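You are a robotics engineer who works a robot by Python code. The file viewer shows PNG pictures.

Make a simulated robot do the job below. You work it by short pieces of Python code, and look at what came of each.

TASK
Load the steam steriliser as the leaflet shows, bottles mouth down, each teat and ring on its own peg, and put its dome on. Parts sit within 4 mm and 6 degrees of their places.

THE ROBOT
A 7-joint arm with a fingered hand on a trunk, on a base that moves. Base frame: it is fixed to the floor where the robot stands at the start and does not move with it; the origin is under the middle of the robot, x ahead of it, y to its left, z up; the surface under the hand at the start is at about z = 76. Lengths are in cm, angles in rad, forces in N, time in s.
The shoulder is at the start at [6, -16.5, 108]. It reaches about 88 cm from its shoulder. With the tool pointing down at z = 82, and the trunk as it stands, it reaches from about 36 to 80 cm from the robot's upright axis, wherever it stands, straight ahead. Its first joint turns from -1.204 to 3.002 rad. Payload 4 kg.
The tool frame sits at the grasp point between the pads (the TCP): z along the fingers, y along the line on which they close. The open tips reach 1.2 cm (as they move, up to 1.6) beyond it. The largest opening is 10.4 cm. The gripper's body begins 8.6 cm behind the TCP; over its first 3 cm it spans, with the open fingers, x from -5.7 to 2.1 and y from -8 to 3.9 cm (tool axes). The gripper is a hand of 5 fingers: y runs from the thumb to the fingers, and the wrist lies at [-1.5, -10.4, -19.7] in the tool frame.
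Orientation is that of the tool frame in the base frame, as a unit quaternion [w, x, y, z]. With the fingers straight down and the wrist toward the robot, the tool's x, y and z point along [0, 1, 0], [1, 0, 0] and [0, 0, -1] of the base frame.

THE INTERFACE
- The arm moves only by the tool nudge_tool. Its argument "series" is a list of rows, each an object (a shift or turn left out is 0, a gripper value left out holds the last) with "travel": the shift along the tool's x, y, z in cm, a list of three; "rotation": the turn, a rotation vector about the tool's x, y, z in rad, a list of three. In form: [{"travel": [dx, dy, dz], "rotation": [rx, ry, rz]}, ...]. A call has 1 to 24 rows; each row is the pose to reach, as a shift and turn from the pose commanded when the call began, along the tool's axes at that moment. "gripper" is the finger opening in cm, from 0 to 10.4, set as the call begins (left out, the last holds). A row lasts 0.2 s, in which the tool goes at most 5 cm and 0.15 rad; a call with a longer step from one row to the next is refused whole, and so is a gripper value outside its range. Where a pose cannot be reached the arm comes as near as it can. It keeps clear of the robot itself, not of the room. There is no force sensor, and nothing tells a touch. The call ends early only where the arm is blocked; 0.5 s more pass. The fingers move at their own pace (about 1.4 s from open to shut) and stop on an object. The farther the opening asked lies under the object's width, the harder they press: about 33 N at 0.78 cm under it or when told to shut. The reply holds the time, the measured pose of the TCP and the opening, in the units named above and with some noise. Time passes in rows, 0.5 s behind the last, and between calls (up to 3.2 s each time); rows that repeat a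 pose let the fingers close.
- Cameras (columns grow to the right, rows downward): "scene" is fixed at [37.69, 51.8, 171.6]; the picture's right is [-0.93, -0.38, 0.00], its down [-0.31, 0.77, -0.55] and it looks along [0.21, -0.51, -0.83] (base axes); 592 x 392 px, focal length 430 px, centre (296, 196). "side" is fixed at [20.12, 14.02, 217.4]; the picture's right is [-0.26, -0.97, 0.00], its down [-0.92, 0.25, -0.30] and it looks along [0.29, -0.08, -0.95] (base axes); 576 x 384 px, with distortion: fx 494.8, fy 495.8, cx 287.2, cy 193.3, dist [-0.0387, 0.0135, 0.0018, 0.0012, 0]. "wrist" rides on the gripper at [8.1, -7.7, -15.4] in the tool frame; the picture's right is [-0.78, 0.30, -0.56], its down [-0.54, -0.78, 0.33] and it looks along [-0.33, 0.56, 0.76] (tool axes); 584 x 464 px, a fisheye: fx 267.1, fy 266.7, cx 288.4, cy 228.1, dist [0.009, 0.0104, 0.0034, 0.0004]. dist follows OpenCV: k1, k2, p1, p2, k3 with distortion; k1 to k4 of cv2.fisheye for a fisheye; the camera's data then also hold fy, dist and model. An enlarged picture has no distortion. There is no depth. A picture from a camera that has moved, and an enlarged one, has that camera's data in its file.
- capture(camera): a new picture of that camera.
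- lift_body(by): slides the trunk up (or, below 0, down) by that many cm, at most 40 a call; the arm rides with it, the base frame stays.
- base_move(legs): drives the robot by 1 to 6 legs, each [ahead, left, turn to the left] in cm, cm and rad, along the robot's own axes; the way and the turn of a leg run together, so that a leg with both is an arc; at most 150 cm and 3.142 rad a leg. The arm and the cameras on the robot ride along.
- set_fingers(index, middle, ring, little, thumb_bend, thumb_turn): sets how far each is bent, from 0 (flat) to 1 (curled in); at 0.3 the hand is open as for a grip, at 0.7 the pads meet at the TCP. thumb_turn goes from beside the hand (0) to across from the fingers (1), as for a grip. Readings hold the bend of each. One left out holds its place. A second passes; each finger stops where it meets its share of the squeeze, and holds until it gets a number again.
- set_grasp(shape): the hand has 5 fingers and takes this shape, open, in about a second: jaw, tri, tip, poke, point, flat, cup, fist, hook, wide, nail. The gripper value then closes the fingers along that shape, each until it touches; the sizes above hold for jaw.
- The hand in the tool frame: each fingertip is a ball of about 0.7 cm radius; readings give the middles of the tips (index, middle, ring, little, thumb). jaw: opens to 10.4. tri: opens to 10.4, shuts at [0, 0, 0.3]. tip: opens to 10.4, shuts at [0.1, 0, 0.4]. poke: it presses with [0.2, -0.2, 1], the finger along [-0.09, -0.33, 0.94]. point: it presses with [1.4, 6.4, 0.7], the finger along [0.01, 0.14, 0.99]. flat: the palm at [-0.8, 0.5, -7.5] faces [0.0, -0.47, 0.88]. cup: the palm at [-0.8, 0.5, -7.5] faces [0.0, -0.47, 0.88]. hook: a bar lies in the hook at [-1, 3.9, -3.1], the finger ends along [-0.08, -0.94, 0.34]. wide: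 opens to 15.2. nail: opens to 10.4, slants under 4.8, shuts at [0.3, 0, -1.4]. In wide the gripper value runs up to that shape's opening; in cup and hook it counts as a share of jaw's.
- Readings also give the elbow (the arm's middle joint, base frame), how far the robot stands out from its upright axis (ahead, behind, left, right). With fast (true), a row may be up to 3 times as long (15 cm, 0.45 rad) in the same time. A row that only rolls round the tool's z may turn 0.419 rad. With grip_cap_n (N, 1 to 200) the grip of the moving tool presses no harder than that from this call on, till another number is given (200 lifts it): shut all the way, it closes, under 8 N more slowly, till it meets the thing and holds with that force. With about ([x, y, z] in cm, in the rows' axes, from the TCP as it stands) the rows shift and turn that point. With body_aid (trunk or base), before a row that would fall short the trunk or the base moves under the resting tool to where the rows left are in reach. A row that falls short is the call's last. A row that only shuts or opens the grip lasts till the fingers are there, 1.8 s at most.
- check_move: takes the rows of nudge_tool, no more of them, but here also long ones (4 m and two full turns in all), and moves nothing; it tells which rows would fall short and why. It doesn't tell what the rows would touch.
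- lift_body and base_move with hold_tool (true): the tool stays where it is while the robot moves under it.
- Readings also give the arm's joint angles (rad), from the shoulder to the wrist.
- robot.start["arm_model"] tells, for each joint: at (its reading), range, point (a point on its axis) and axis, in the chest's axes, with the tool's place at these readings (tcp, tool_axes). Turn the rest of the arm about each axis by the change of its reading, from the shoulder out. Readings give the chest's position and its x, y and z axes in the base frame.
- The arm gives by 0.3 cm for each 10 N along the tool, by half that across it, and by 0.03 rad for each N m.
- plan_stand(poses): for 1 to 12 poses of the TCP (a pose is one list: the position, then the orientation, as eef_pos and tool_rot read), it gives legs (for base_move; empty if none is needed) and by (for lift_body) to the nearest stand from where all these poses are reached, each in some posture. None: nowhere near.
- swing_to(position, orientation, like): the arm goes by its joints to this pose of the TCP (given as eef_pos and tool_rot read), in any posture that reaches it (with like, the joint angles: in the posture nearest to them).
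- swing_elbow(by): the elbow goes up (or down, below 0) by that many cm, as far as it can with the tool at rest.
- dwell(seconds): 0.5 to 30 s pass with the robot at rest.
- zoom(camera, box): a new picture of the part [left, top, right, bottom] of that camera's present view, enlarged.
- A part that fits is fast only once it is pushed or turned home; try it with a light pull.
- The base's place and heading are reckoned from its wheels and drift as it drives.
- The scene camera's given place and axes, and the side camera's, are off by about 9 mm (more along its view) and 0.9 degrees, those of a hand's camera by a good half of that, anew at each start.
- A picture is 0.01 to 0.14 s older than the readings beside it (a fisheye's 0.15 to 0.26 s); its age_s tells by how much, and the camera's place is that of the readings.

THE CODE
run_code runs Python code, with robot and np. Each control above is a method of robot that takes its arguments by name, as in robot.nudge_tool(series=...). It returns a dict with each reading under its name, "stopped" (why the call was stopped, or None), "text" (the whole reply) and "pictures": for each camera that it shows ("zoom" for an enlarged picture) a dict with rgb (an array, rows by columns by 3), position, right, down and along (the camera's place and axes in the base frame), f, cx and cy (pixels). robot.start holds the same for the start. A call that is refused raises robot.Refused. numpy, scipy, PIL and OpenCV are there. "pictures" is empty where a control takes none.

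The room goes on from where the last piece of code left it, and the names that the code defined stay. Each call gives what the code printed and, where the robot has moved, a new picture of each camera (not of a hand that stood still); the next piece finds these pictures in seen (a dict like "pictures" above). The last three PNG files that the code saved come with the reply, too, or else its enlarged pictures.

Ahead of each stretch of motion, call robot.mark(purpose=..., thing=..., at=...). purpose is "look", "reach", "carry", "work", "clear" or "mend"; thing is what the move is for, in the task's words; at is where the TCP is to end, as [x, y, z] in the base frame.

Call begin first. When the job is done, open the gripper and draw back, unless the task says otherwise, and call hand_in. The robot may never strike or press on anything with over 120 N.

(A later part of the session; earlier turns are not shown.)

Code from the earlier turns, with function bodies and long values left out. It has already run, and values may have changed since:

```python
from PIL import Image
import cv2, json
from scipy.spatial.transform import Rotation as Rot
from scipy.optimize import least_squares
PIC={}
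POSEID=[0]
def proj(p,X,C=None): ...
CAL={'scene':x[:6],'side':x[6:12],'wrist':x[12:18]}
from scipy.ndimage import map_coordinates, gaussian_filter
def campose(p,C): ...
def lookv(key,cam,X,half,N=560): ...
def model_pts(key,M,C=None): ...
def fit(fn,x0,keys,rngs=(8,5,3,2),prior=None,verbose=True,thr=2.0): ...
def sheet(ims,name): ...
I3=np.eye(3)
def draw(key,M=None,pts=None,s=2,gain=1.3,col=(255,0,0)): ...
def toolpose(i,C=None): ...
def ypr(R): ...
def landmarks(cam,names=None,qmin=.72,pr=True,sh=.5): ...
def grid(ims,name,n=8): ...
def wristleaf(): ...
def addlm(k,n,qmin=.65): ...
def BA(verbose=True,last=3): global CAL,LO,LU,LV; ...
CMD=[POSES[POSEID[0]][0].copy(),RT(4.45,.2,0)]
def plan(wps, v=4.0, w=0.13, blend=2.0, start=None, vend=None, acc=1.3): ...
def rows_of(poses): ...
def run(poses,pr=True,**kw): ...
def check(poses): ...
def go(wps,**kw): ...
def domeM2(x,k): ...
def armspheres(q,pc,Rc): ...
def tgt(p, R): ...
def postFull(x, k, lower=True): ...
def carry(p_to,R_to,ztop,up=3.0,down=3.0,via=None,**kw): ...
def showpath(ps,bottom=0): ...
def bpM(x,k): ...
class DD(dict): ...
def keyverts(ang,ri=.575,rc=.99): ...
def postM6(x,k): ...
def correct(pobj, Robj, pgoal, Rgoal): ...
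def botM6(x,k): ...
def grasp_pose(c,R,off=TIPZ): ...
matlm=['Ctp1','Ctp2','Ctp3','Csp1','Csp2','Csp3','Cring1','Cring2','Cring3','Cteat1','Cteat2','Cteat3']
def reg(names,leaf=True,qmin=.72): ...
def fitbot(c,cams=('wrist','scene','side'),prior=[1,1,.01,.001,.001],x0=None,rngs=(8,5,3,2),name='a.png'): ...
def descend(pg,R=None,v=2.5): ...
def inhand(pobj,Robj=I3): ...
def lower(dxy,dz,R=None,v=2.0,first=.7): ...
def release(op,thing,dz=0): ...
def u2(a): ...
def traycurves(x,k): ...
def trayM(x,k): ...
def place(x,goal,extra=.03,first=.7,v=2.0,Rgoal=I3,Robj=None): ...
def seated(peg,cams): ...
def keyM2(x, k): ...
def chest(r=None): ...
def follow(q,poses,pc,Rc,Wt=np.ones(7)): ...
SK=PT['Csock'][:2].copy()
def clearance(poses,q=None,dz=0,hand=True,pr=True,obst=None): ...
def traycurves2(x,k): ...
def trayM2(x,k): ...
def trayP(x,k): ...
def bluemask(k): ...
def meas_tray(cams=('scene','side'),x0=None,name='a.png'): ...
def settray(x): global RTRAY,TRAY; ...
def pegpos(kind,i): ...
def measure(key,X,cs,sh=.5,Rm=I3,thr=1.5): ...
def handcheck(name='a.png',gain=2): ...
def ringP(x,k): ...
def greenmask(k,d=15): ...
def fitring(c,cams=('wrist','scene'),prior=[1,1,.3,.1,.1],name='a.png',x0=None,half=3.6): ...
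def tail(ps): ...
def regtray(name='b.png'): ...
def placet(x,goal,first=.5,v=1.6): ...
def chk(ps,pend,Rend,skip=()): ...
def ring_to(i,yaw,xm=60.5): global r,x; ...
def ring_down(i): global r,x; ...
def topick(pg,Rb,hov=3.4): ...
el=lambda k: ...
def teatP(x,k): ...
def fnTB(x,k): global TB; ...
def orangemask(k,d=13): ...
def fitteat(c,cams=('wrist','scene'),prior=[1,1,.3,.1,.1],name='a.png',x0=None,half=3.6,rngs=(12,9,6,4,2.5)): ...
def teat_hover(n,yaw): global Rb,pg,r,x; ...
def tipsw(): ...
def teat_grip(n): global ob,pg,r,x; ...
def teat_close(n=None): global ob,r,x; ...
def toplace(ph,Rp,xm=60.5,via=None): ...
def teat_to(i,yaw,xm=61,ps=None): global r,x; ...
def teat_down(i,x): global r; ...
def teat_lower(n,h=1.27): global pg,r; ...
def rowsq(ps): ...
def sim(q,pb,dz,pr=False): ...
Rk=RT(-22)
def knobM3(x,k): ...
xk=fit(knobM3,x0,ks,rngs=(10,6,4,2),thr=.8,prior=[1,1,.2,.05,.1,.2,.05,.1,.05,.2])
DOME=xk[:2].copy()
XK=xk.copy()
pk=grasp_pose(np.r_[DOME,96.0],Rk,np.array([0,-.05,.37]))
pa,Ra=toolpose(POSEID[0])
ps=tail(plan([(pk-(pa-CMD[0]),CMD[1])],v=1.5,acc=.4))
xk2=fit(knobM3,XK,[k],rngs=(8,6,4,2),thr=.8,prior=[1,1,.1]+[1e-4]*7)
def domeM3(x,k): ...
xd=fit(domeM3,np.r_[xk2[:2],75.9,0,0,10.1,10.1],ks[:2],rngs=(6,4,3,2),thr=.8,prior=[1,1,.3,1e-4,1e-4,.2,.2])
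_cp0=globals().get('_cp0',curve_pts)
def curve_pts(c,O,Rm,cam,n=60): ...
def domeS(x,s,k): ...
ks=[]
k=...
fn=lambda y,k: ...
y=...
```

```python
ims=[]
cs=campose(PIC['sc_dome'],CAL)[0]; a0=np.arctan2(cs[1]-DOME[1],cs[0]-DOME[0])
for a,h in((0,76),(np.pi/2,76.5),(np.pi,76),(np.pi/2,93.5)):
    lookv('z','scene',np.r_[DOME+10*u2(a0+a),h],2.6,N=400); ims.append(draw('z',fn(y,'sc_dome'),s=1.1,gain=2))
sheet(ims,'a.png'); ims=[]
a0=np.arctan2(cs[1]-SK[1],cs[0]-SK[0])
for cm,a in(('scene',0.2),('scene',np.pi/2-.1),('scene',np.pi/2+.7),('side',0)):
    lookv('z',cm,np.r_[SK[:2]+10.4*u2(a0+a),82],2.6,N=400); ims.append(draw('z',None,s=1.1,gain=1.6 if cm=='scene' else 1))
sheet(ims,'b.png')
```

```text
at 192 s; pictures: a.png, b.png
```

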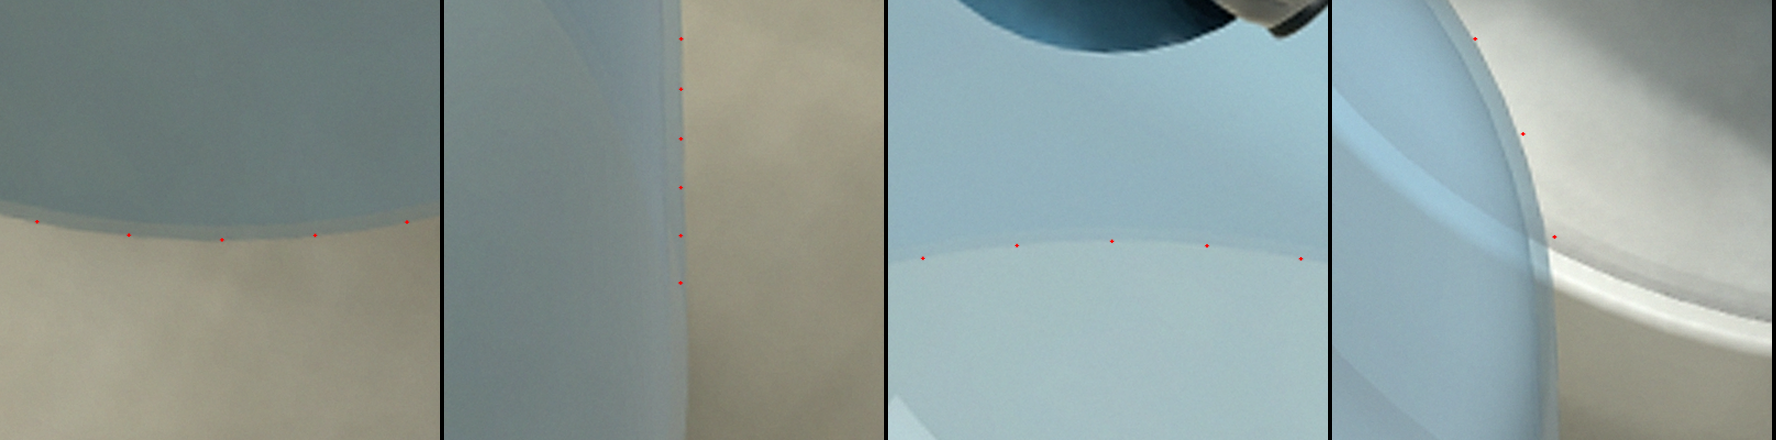

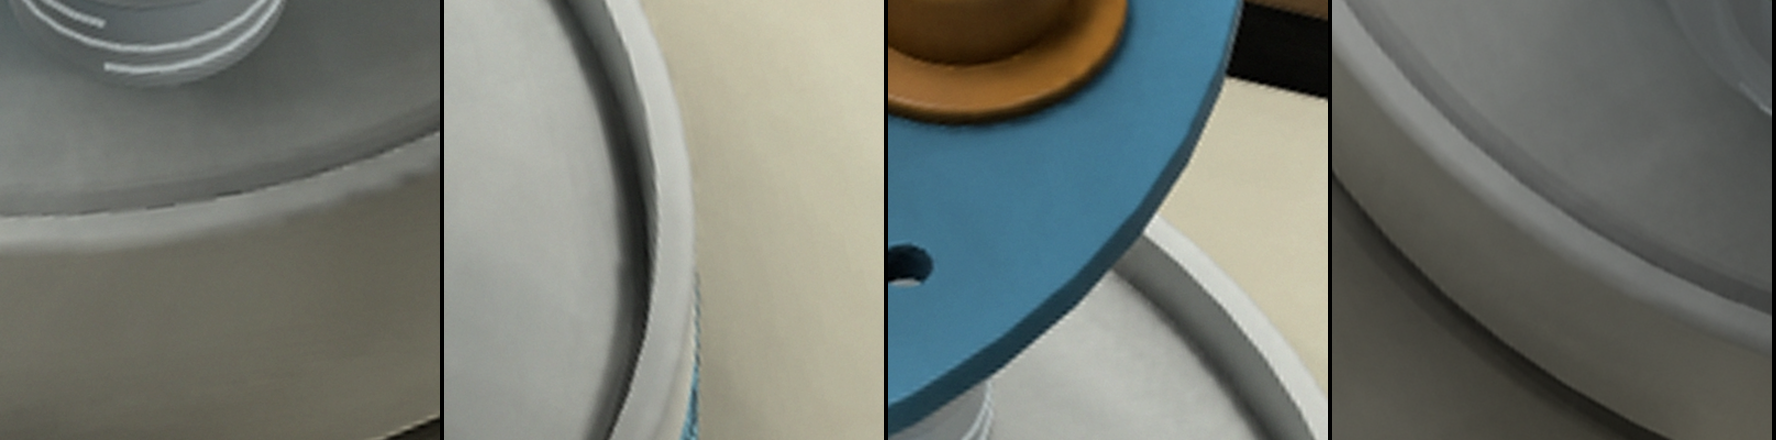

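```python
for cm in('scene','side'): lookv(cm[:2]+'_base2',cm,np.r_[SK[:2],82],12,N=700)
def rimM(x,k):
    if k[:2]=='sc': cs=[('circ',x[3],0,(-35,125)),('circ',x[3],0,(-118,-85)),('circ',x[3],x[4],(100,125)),('circ',x[3],x[4],(-118,-100))]
    else: cs=[('circ',x[3],0,(-95,55))]
    return [(x[:3],I3,cs)]
ks=['sc_base','si_base','sc_base2','si_base2']
xr=fit(rimM,np.r_[SK[:2],82.15,10.28,-.68],ks,rngs=(4,3,2,1.5),thr=1.5,prior=[1,1,.1,.2,.2]); print(xr)
sheet([draw(k,rimM(xr,k),s=1.2,gain=1.4) for k in ks[2:]],'b.png')
# dome with its outer wall
def domeS(x,s,k):
    R_,rc,H,rf,hk=s[:5]; c=k[:2]
    if c=='sc': cs=[('circ',R_,0,(-75,75)),('circ',rf,0,(115,245))]
    elif c=='si': cs=[('circ',R_,0,(-65,65)),('circ',rf,0,(115,150))]
    else: cs=[('circ',R_,0,(-32,32)),('circ',rf,0,(95,160)),('circ',rf,0,(200,265)),('circ',2.01,hk,(-55,35)),('circ',1.787,hk+2.884,(120,230))]
    return [(x[:3],Rot.from_rotvec([x[3],x[4],0]).as_matrix(),cs)]
ks=['sc_dome','si_dome','wr_dome']
y=fit(fn,np.r_[65.39,-2.5,75.96,0,0,10.1,1.5,18.7,9.92,18.88],ks,rngs=(4,3,2),thr=.6,prior=[1,1,.2,.003,.003,.2,1,1,.3,.3]); print(y[:3],np.degrees(y[3:5]),y[5:])
sheet([draw(k,fn(y,k),s=1.) for k in ks],'a.png')
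```

```text
sc_base n 38 / 39 med|r| 0.16
   si_base n 25 / 25 med|r| 0.26
   sc_base2 n 30 / 39 med|r| 0.18
   si_base2 n 23 / 25 med|r| 0.37
[ 56.638 -25.195  82.319  10.337  -1.047]
   sc_dome n 46 / 46 med|r| 0.18
   si_dome n 23 / 26 med|r| 0.56
   wr_dome n 56 / 63 med|r| 0.41
[65.338 -2.466 75.909] [0.185 0.078] [10.122  1.5   18.7    9.895 18.945]
at 192 s; pictures: b.png, a.png
```

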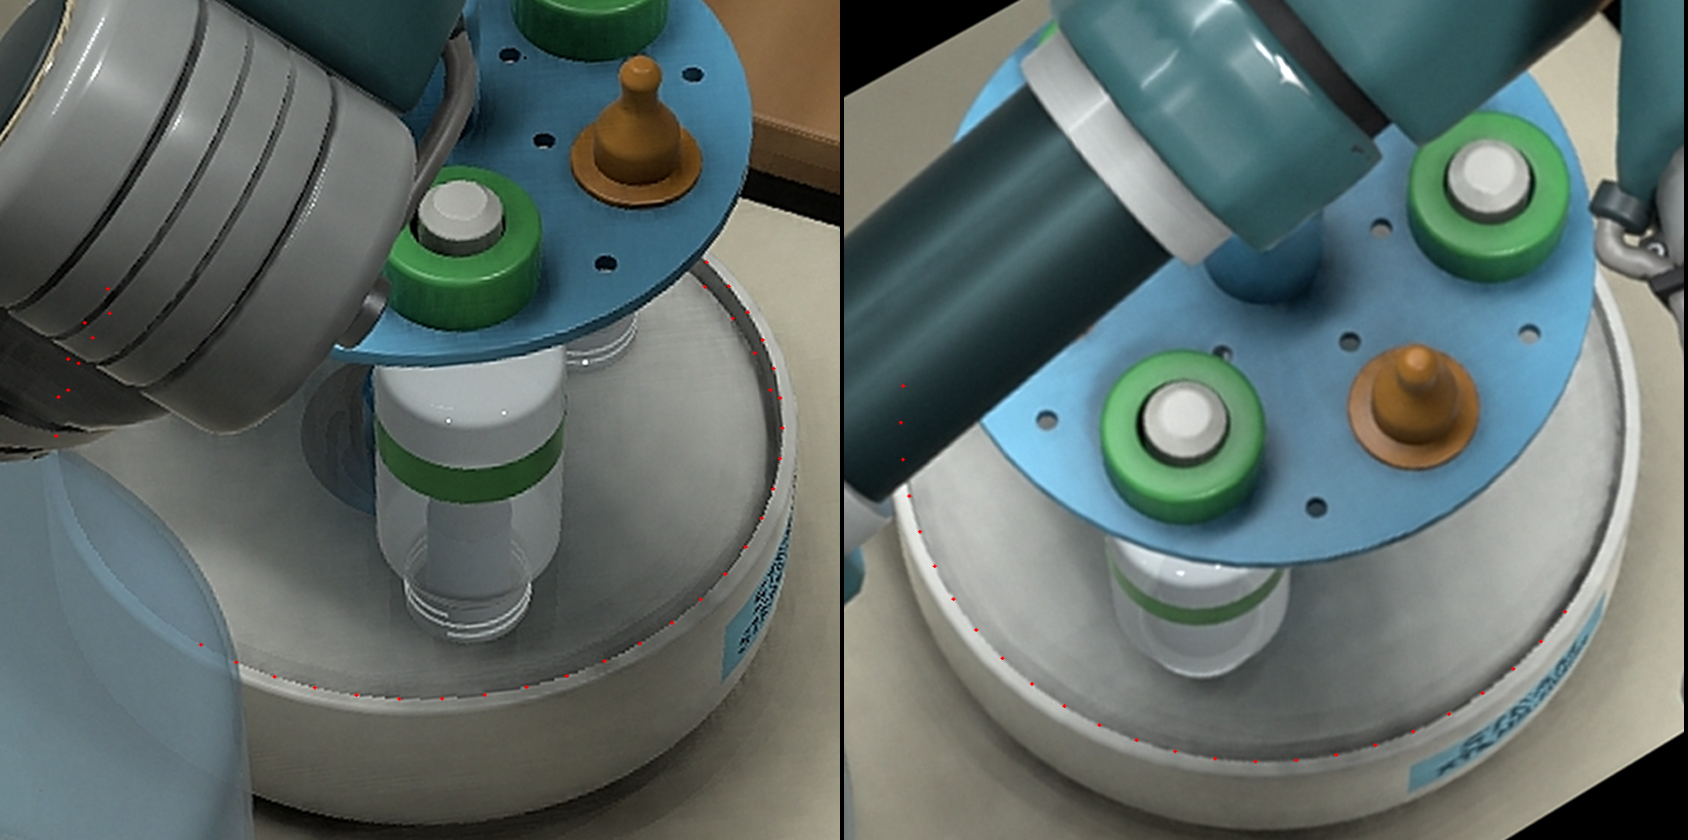

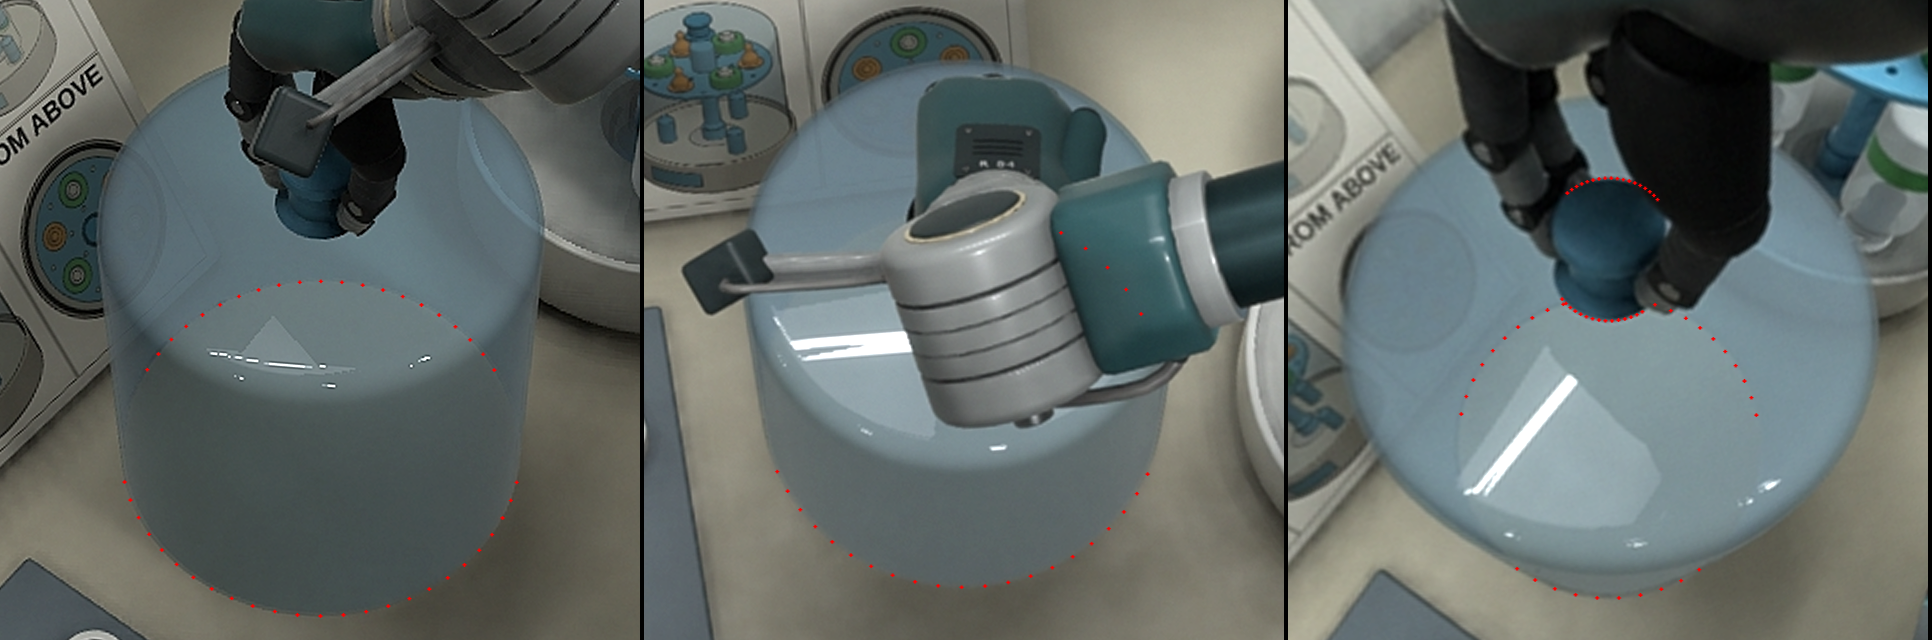

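```python
DS=y[5:].copy(); RIM=xr.copy(); XD=y[:5].copy()
obd,Rod=inhand(XD[:3],Rot.from_rotvec([XD[3],XD[4],0]).as_matrix()); print(obd)
p0,R0=CMD; pa,Ra=toolpose(POSEID[0]); off=pa-XD[:3]
ptop=np.r_[RIM[:2],100.8]+off; u=(ptop-p0)[:2]; u/=np.linalg.norm(u)
W=[(np.r_[p0[:2],115.5],R0),(np.r_[p0[:2]+3.5*u,ptop[2]],R0),(ptop,R0)]
ps=tail(plan(W,blend=1.3,v=3.6,acc=.7))
ps=[(p0+[0,0,.25],R0)]+ps
for p,R in ps: b=p-off; print(b.round(2),'dist to axis',np.linalg.norm(b[:2]-RIM[:2]).round(1))
pseat=np.r_[RIM[:2],81.45]+off
chk(ps,ptop,R0,skip=('dome','knob'))
robot.mark(purpose='carry',thing='dome',at=pseat.tolist())
r=run(ps)
def fitdome(name='a.png',x0=None,cams=('scene','side','wrist'),rngs=(12,8,5,3,2),prior=[1,1,.5,.05,.05]):
    pa,Ra=toolpose(POSEID[0]); c=pa+Ra@obd; z=(Ra@Rod)[:,2]; x0=np.r_[c,-z[1],z[0]] if x0 is None else x0; ks=[]
    for cm in cams:
        k=cm[:2]+'_dome'; lookv(k,cm,c+[0,0,(6 if cm!='wrist' else 12)],13 if cm!='wrist' else 12,N=640); ks.append(k)
    f=lambda x,k:domeS(x,DS,k); x=fit(f,x0,ks,rngs=rngs,thr=.6,prior=prior)
    print('dome - rim',x[:3]-RIM[:3],'tilt',np.degrees(x[3:]),'vs predicted',x[:3]-c)
    sheet([draw(k,f(x,k),s=1.) for k in ks],name); return x
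xd=fitdome()
```

```text
[ 0.063 -0.246 20.555]
[65.45 -2.53 75.98] dist to axis 24.3
[65.45 -2.53 76.62] dist to axis 24.3
[65.45 -2.53 78.18] dist to axis 24.3
[65.45 -2.53 80.43] dist to axis 24.3
[65.45 -2.53 83.37] dist to axis 24.3
[65.45 -2.53 86.87] dist to axis 24.3
[65.45 -2.53 90.42] dist to axis 24.3
[65.42 -2.61 93.98] dist to axis 24.2
[64.95 -3.82 97.26] dist to axis 22.9
[ 64.21  -5.73 100.14] dist to axis 20.9
[ 62.97  -8.93 100.8 ] dist to axis 17.5
[ 61.68 -12.24 100.8 ] dist to axis 13.9
[ 60.44 -15.42 100.8 ] dist to axis 10.5
[ 59.37 -18.16 100.8 ] dist to axis 7.5
[ 58.48 -20.46 100.8 ] dist to axis 5.1
[ 57.76 -22.31 100.8 ] dist to axis 3.1
[ 57.21 -23.72 100.8 ] dist to axis 1.6
[ 56.84 -24.68 100.8 ] dist to axis 0.6
[ 56.69 -25.07 100.8 ] dist to axis 0.1
[ 56.65 -25.17 100.8 ] dist to axis 0.0
[ 56.64 -25.2  100.8 ] dist to axis 0.0
check: 22 rows; every row is in reach
fingertips at the last pose, as now bent (base frame): [[58.4, -25.1, 121.0], [57.6, -26.7, 121.0], [55.0, -27.4, 126.9], [54.4, -28.4, 127.6], [54.4, -24.5, 121.1]]
clear: [(('hand', 'tray'), np.float64(11.2), 0), (('flange', 'tray'), np.float64(15.8), 0), (('hand', 'bB'), np.float64(16.1), 0), (('hand', 'hub'), np.float64(17.8), 0), (('hand', 'bA'), np.float64(17.9), 0)] joint margins [0.96 0.93 0.65 0.23 0.39 0.33 0.89] elbow [ 23.2 -41.9 130.3]
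pose 81 t 196.4 stopped None [ 56.57 -25.28 121.34] yaw/rx/ry [-22.02  -0.1   -0.06] open 1.69 q [1.927, 1.641, -1.515, 2.288, -1.899, 1.592, -2.096] elbow [23.11, -41.86, 130.42] chest [13.66, 7.63, 130.63]
   err [-0.226  0.015 -0.016] [-0.1  -0.06 -0.02] bend [0.64, 0.65, 1.0, 1.0, 0.6, 1.0] tips [[1.0, 1.52, 0.34], [-0.84, 1.39, 0.43], [-2.5, -0.43, -6.57], [-3.7, -0.53, -7.04], [0.02, -1.97, 0.28]]
   sc_dome n 46 / 46 med|r| 0.32
   si_dome n 23 / 26 med|r| 0.39
   wr_dome n 53 / 63 med|r| 0.66
dome - rim [-0.715  0.501 18.414] tilt [1.458 1.679] vs predicted [-0.466  0.469 -0.052]
at 196 s; pictures: scene, wrist, side, a.png
```

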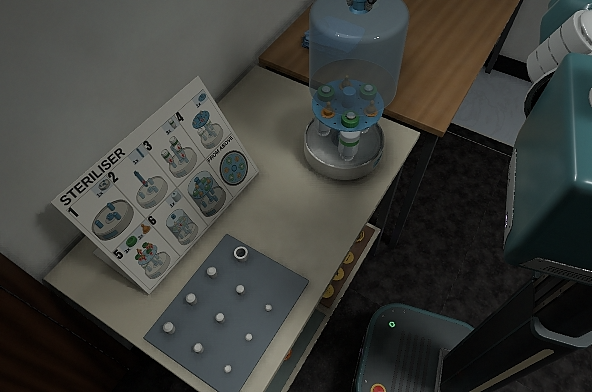

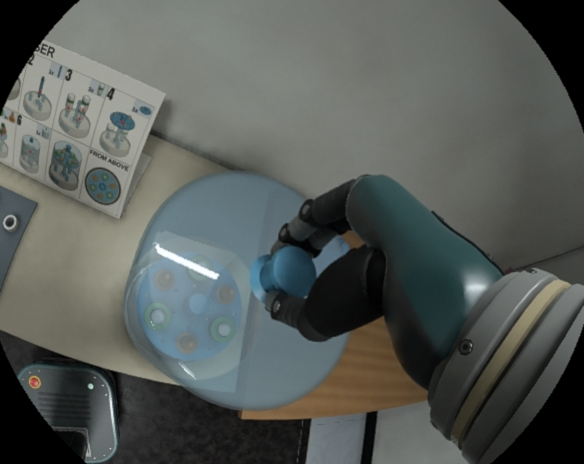

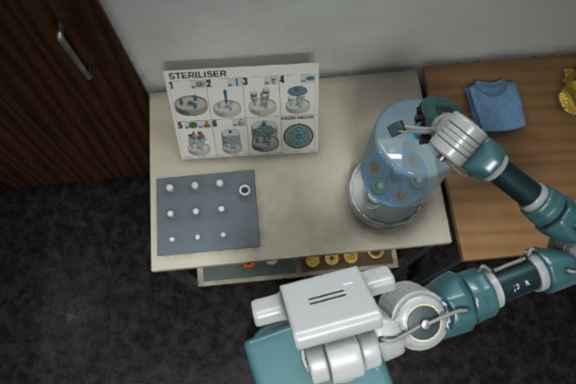

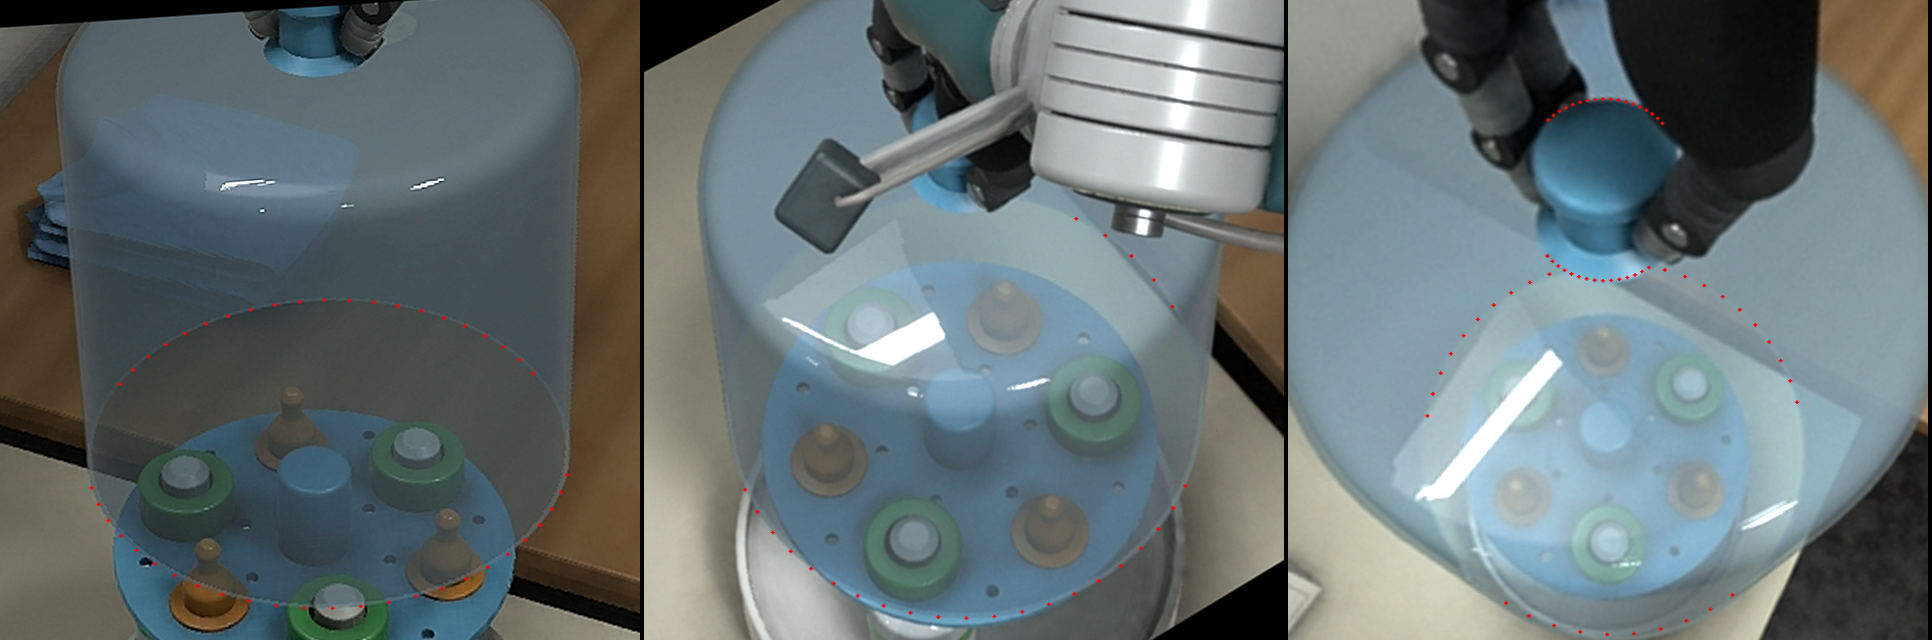

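```python
def domeS(x,s,k):
    R_,rc,H,rf,hk=s[:5]; c=k[:2]
    if c=='sc': cs=[('circ',R_,0,(-75,75)),('circ',rf,0,(115,245)),('sil',R_,2,15),('circ',2.01,hk,(-55,55))]
    elif c=='si': cs=[('circ',R_,0,(-65,65)),('circ',rf,0,(95,125)),('circ',rf,0,(215,265)),('sil',R_,2,15),('circ',2.01,hk,(-70,0))]
    else: cs=[('circ',R_,0,(-32,32)),('circ',rf,0,(95,160)),('circ',rf,0,(200,265)),('circ',2.01,hk,(-55,35)),('circ',1.787,hk+2.884,(120,230))]
    return [(x[:3],Rot.from_rotvec([x[3],x[4],0]).as_matrix(),cs)]
xf=fitdome(x0=xd,cams=('scene','side'),rngs=(5,3,2),name='b.png')
xw=fitdome(x0=xd,cams=('wrist',),rngs=(5,3,2),prior=[1,1,.1,.05,.05])
```

```text
sc_dome n 68 / 92 med|r| 0.19
   si_dome n 52 / 73 med|r| 0.4
dome - rim [-0.728  0.537 18.473] tilt [1.68  1.829] vs predicted [-0.478  0.505  0.007]
   wr_dome n 50 / 63 med|r| 0.41
dome - rim [-0.738  0.554 18.442] tilt [1.559 1.65 ] vs predicted [-0.489  0.522 -0.024]
at 196 s; pictures: b.png, a.png
```

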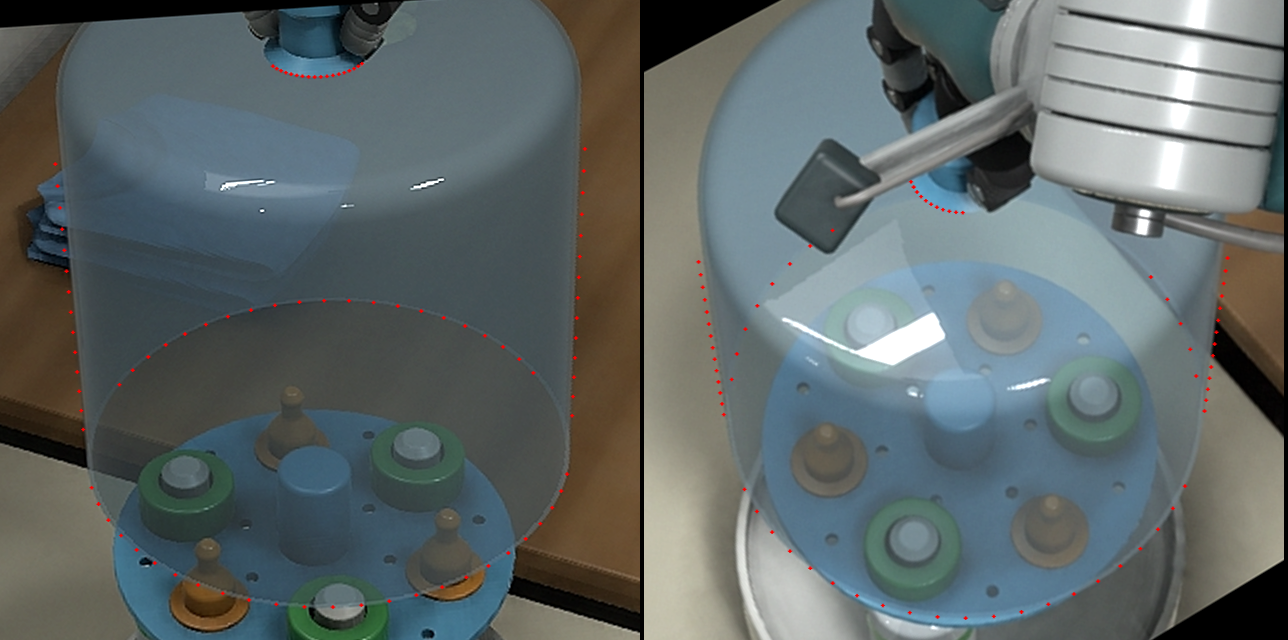

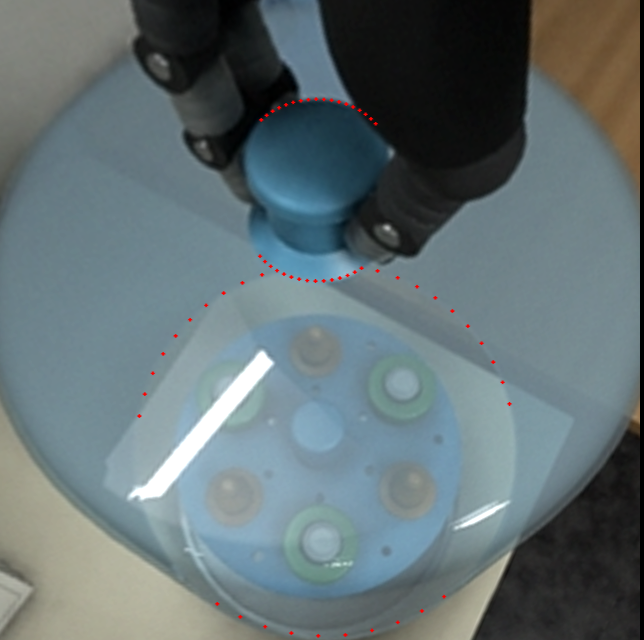

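```python
def domeS(x,s,k):
    R_,rc,H,rf,hk=s[:5]; c=k[:2]
    if c=='sc': cs=[('circ',R_,0,(-80,80)),('circ',rf,0,(115,245)),('circ',2.01,hk,(-55,55))]
    elif c=='si': cs=[('circ',R_,0,(-70,70)),('circ',rf,0,(95,125)),('circ',rf,0,(215,265)),('circ',2.01,hk,(-70,0))]
    else: cs=[('circ',R_,0,(-32,32)),('circ',rf,0,(95,160)),('circ',rf,0,(200,265)),('circ',2.01,hk,(-55,35)),('circ',1.787,hk+2.884,(120,230))]
    return [(x[:3],Rot.from_rotvec([x[3],x[4],0]).as_matrix(),cs)]
xd=(xf+xw)/2; Ro=Rot.from_rotvec([xd[3],xd[4],0]).as_matrix(); obd,Rod=inhand(xd[:3],Ro)
goal=np.r_[RIM[:2],RIM[2]+.6]; pf,Rf=correct(xd[:3],Ro,goal,I3); h=xd[2]-goal[2]; print(pf,ypr(Rf),h)
ps=tail(plan([(pf+[0,0,h-2.2],Rf),(pf,Rf)],v=2.0,blend=.4,acc=.4,vend=(.7,1.5)))
for p,R in ps: print((p+R@obd+(toolpose(POSEID[0])[0]-CMD[0])-RIM[:3]).round(2))
chk(ps,pf,Rf,skip=('dome','knob'))
r=run(ps)
xd=fitdome(rngs=(8,5,3,2))
```

```text
[ 56.904 -25.258 103.519] [-22.    -2.22  -0.85] 17.857053006177097
[-0.53  0.41 17.76]
[-0.19  0.16 16.72]
[-0.02  0.03 15.33]
[-0.02  0.03 13.6 ]
[-0.02  0.03 11.73]
[-0.02  0.03  9.86]
[-0.02  0.03  8.  ]
[-0.02  0.03  6.2 ]
[-0.02  0.03  4.64]
[-0.02  0.03  3.33]
[-0.02  0.03  2.32]
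[-0.02  0.03  1.65]
[-0.02  0.03  1.02]
[-0.02  0.03  0.7 ]
[-0.02  0.03  0.62]
[-0.02  0.03  0.6 ]
check: 17 rows; every row is in reach
fingertips at the last pose, as now bent (base frame): [[58.5, -24.9, 103.2], [57.7, -26.5, 103.3], [55.2, -27.3, 110.2], [54.6, -28.3, 110.6], [54.8, -24.5, 103.2]]
clear: [(('hand', 'hub'), np.float64(7.7), 15), (('hand', 'tray'), np.float64(9.1), 15), (('hand', 'post'), np.float64(10.7), 15), (('hand', 'bB'), np.float64(14.3), 15), (('hand', 'bC'), np.float64(14.6), 15)] joint margins [1.06 0.87 0.66 0.16 0.4  0.44 0.91] elbow [ 22.  -42.2 129.8]
pose 82 t 199.9 stopped None [ 56.63 -25.35 103.49] yaw/rx/ry [-21.86  -1.9   -0.46] open 1.65 q [1.559, 1.679, -1.838, 2.337, -2.449, 1.155, -1.792] elbow [21.6, -41.83, 129.72] chest [13.76, 7.6, 130.23]
   err [-0.274 -0.092 -0.029] [0.48 0.15 0.15] bend [0.64, 0.65, 1.0, 1.0, 0.6, 1.0] tips [[1.0, 1.52, 0.34], [-0.74, 1.33, 0.45], [-2.5, -0.43, -6.57], [-3.7, -0.53, -7.04], [0.11, -1.99, 0.24]]
   sc_dome n 54 / 65 med|r| 0.63
   si_dome n 23 / 47 med|r| 1.23
   wr_dome n 50 / 63 med|r| 0.73
dome - rim [-0.022  0.153  0.578] tilt [0.363 0.392] vs predicted [ 0.102  0.052 -0.011]
at 200 s; pictures: scene, wrist, side, a.png
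```

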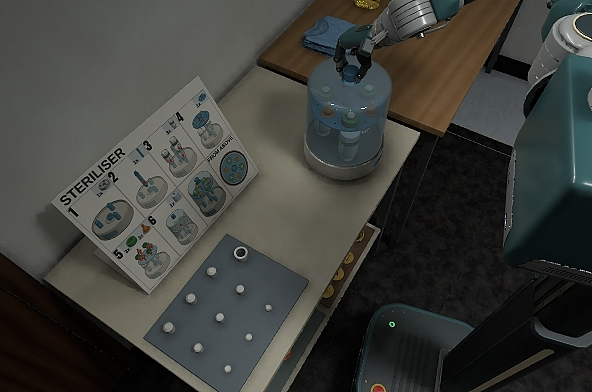

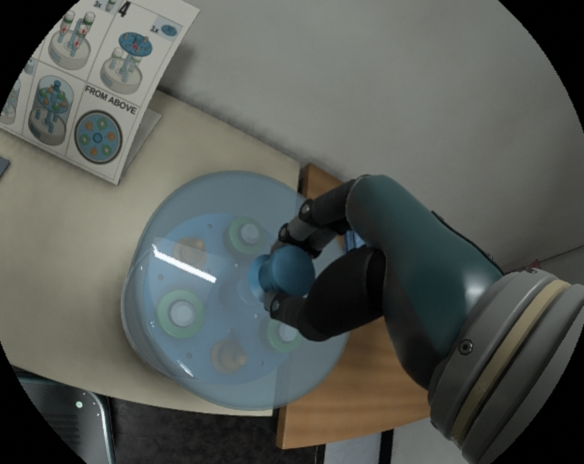

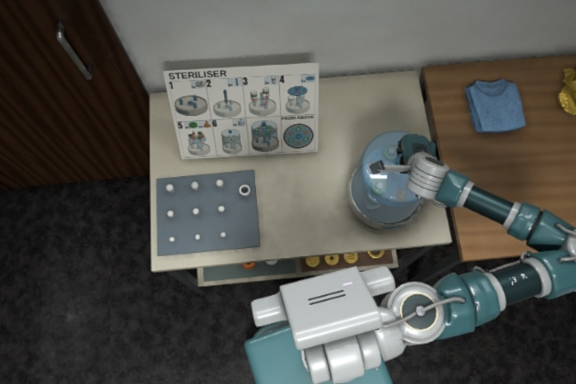

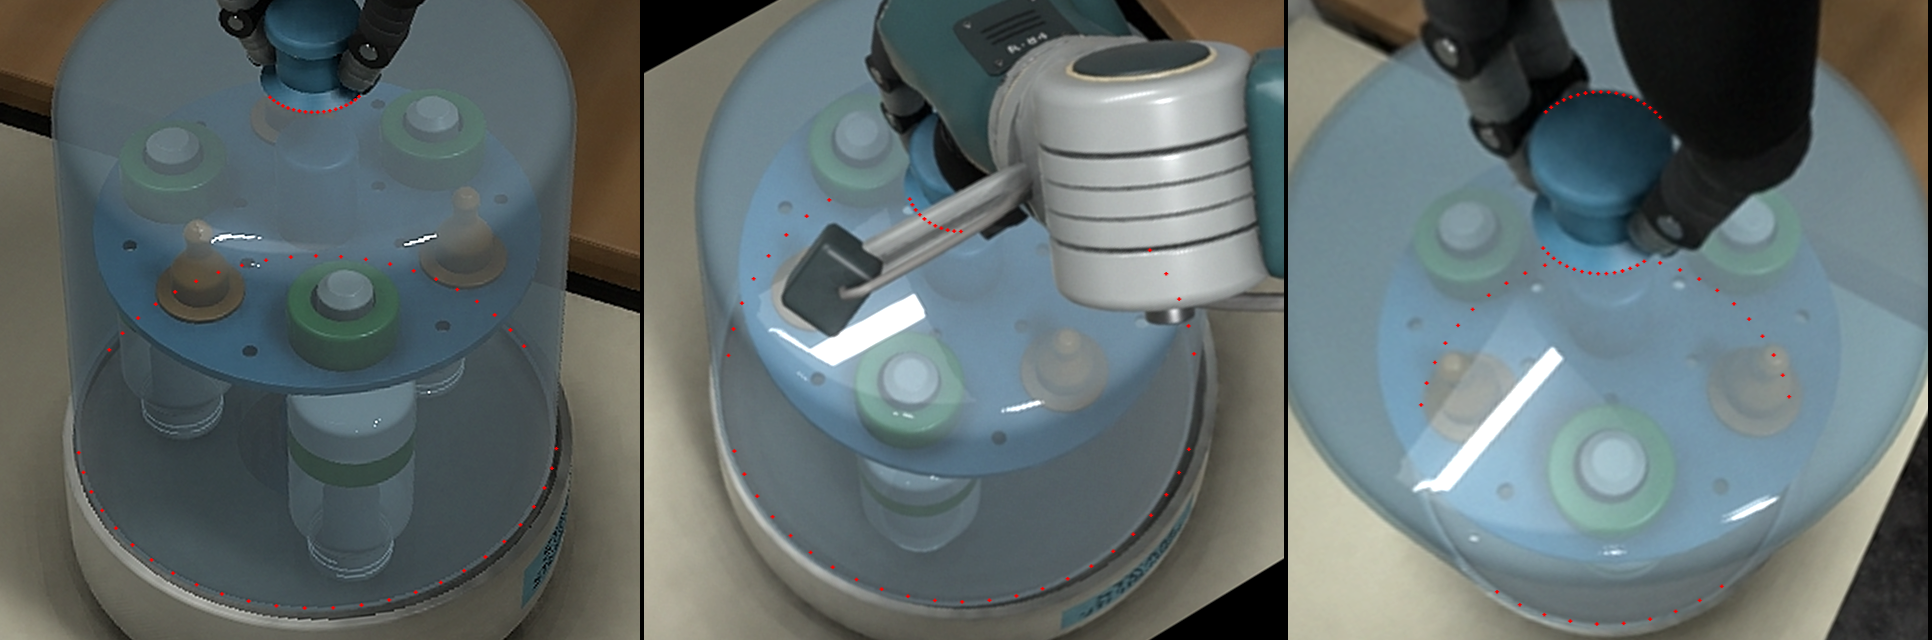

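```python
def edgeviews(x,name='a.png',spec=(('scene',-85),('scene',-45),('scene',0),('scene',45),('scene',85),('side',-85),('side',-40),('side',5),('side',50),('side',85)),half=2.4):
    ks=[]
    for cm,a in spec:
        cs=campose(PIC[cm[:2]+'_dome'],CAL)[0]; a0=np.arctan2(cs[1]-x[1],cs[0]-x[0]); k='%s_e%d'%(cm[:2],a)
        lookv(k,cm,np.r_[x[:2]+10.15*u2(a0+np.radians(a)),x[2]+.2],half,N=320); ks.append((k,a))
    return ks
def edgeM(x,k,rim=False):
    a=int(k.split('_e')[1]); Rm=Rot.from_rotvec([x[3],x[4],0]).as_matrix()
    if rim: return [(RIM[:3],I3,[('circ',RIM[3],0,(a-12+d,a+12+d)) for d in(0,2,4)])]
    return [(x[:3],Rm,[('circ',DS[0],0,(a-12+d,min(84,a+12+d))) for d in(0,2,4)])]
def show_e(x,ks,name='a.png',gain=1.9):
    ims=[]
    for k,a in ks:
        g=gain if k[:2]=='sc' else gain*.7; im=draw(k,edgeM(x,k),s=1.2,gain=g)
        for u,v in proj(PIC[k],model_pts(k,edgeM(x,k,True))[0])*1.2-.5: cv2.circle(im,(int(u*16),int(v*16)),16,(255,255,0),-1,cv2.LINE_AA,4)
        ims.append(np.pad(im,((0,4),(0,4),(0,0))))
    n=len(ims)//2; Image.fromarray(np.vstack([np.hstack(ims[:n]),np.hstack(ims[n:])])).save(name)
EK=edgeviews(xd); show_e(xd,EK)
```

```text
at 200 s; pictures: a.png
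```

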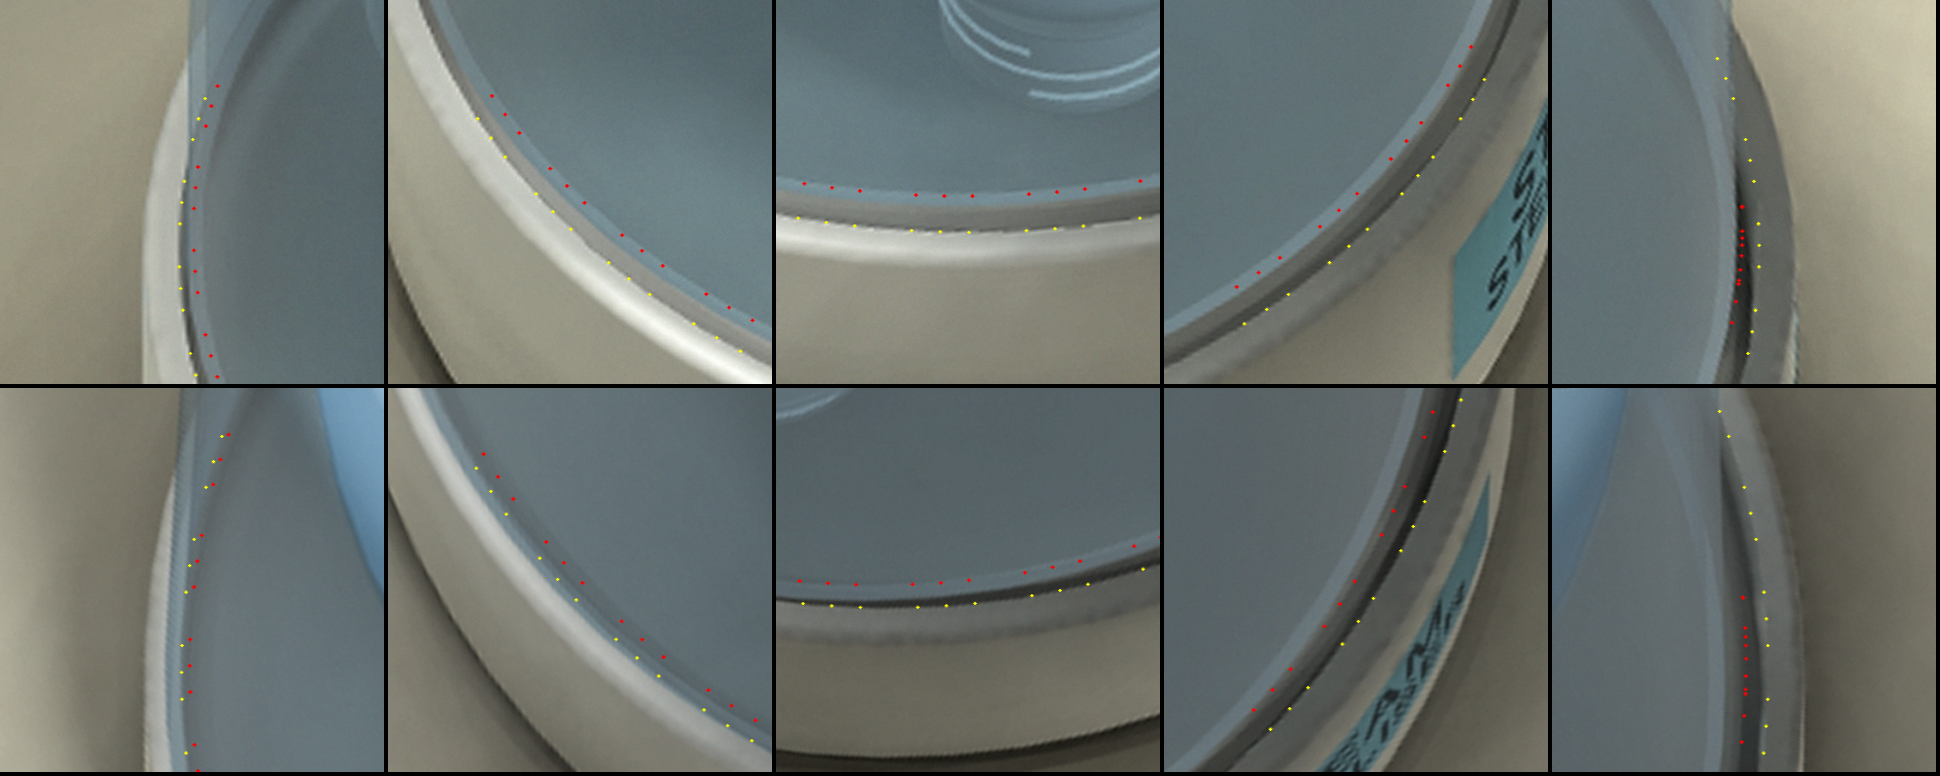

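```python
def blueedge(k,x,rng=26):
    # outer edge of the blue tint along the model's normals
    p=PIC[k]; a=gaussian_filter(p['rgb'].astype(np.float32),(1,1,0)); b=(a[...,2]-a[...,0])/(a.sum(-1)+20)*3
    P,T=model_pts(k,edgeM(x,k)); uv=proj(p,P); t=proj(p,P+.01*T)-uv; t/=np.linalg.norm(t,axis=1)[:,None]; n=np.stack([t[:,1],-t[:,0]],1)
    n*=np.sign(((uv-proj(p,x[None,:3]))*n).sum(1))[:,None]
    s=np.arange(-rng,rng+.1,.5); prof=0
    for dt in(-4,-2,0,2,4):
        q=uv[:,None]+s[None,:,None]*n[:,None]+dt*t[:,None]-.5; prof=prof+map_coordinates(b,[q[...,1],q[...,0]],order=1,mode='nearest')/5
    g=prof[:,:-6]-prof[:,6:]; ss=s[3:-3]; out=[]
    for gi in g:
        pk_=[j for j in range(1,len(gi)-1) if gi[j]>=gi[j-1] and gi[j]>gi[j+1] and gi[j]>.6*gi.max()]
        out.append(ss[pk_[-1]] if pk_ and gi.max()>.02 else np.nan)
    out=np.array(out); ok=np.isfinite(out)&(uv.min(1)>20)&(uv.max(1)<300); return uv+np.nan_to_num(out)[:,None]*n,n,ok
def knobD(x,k): 
    hk=DS[4]; return [(x[:3],Rot.from_rotvec([x[3],x[4],0]).as_matrix(),[('circ',2.01,hk,(-55,35)),('circ',1.409,hk+.398,(-45,35)),('circ',1.80,hk+2.394,(-45,35))]+([('circ',1.787,hk+2.884,(120,230))] if k[:2]=='wr' else []))]
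def fitdome2(x,name='a.png'):
    EK=edgeviews(x); kk=[]
    for cm in('scene','wrist'):
        k=cm[:2]+'_knob'; lookv(k,cm,x[:3]+Rot.from_rotvec([x[3],x[4],0]).as_matrix()@[0,0,20.3],3.6,N=400); kk.append(k)
    c=x[:3]+Rot.from_rotvec([x[3],x[4],0]).as_matrix()@[0,0,20]
    fk_=lambda y,k:knobD(np.r_[y-Rot.from_rotvec([x[3],x[4],0]).as_matrix()@[0,0,20],x[3:]],k)
    ck=fit(fk_,c,kk,rngs=(14,10,6,3,2),thr=.8,prior=[1,1,.15]); print('knob - rim',ck-RIM[:3]-[0,0,20])
    for rng in(32,20,14):
        E={k:blueedge(k,x,rng) for k,a in EK}
        def res(x):
            r=np.concatenate([((proj(PIC[k],model_pts(k,edgeM(x,k))[0])-E[k][0])*E[k][1]).sum(1)[E[k][2]] for k,a in EK])/67/.03
            return np.r_[np.sign(r)*np.sqrt(np.log1p(r**2)),(x[:3]+Rot.from_rotvec([x[3],x[4],0]).as_matrix()@[0,0,20]-ck)/[.03,.03,.05]]
        x=least_squares(res,x,x_scale='jac').x
    print('dome - rim',x[:3]-RIM[:3],'tilt',np.degrees(x[3:]),{k:np.round(np.median(((proj(PIC[k],model_pts(k,edgeM(x,k))[0])-E[k][0])*E[k][1]).sum(1)[E[k][2]])/67,2) for k,a in EK if E[k][2].any()})
    show_e(x,EK,name); sheet([draw(k,knobD(x,k),s=1.2,gain=1.6) for k in kk],'k.png'); return x
x1=fitdome2(xd)
pa,Ra=toolpose(POSEID[0]); print('pred',pa+Ra@obd-RIM[:3],(Ra@Rod)[:,2])
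```

```text
sc_knob n 40 / 41 med|r| 0.24
   wr_knob n 44 / 59 med|r| 0.52
knob - rim [ 0.119 -0.003  0.538]
dome - rim [0.011 0.541 0.671] tilt [1.57  0.255] {'sc_e-85': np.float64(0.05), 'sc_e-45': np.float64(0.03), 'sc_e0': np.float64(-0.01), 'sc_e45': np.float64(0.01), 'sc_e85': np.float64(-0.01), 'si_e-85': np.float64(0.01), 'si_e-40': np.float64(0.0), 'si_e5': np.float64(-0.02), 'si_e50': np.float64(0.02), 'si_e85': np.float64(0.02)}
pred [-0.124  0.1    0.589] [ 0.004 -0.01   1.   ]
at 200 s; pictures: a.png, k.png
```

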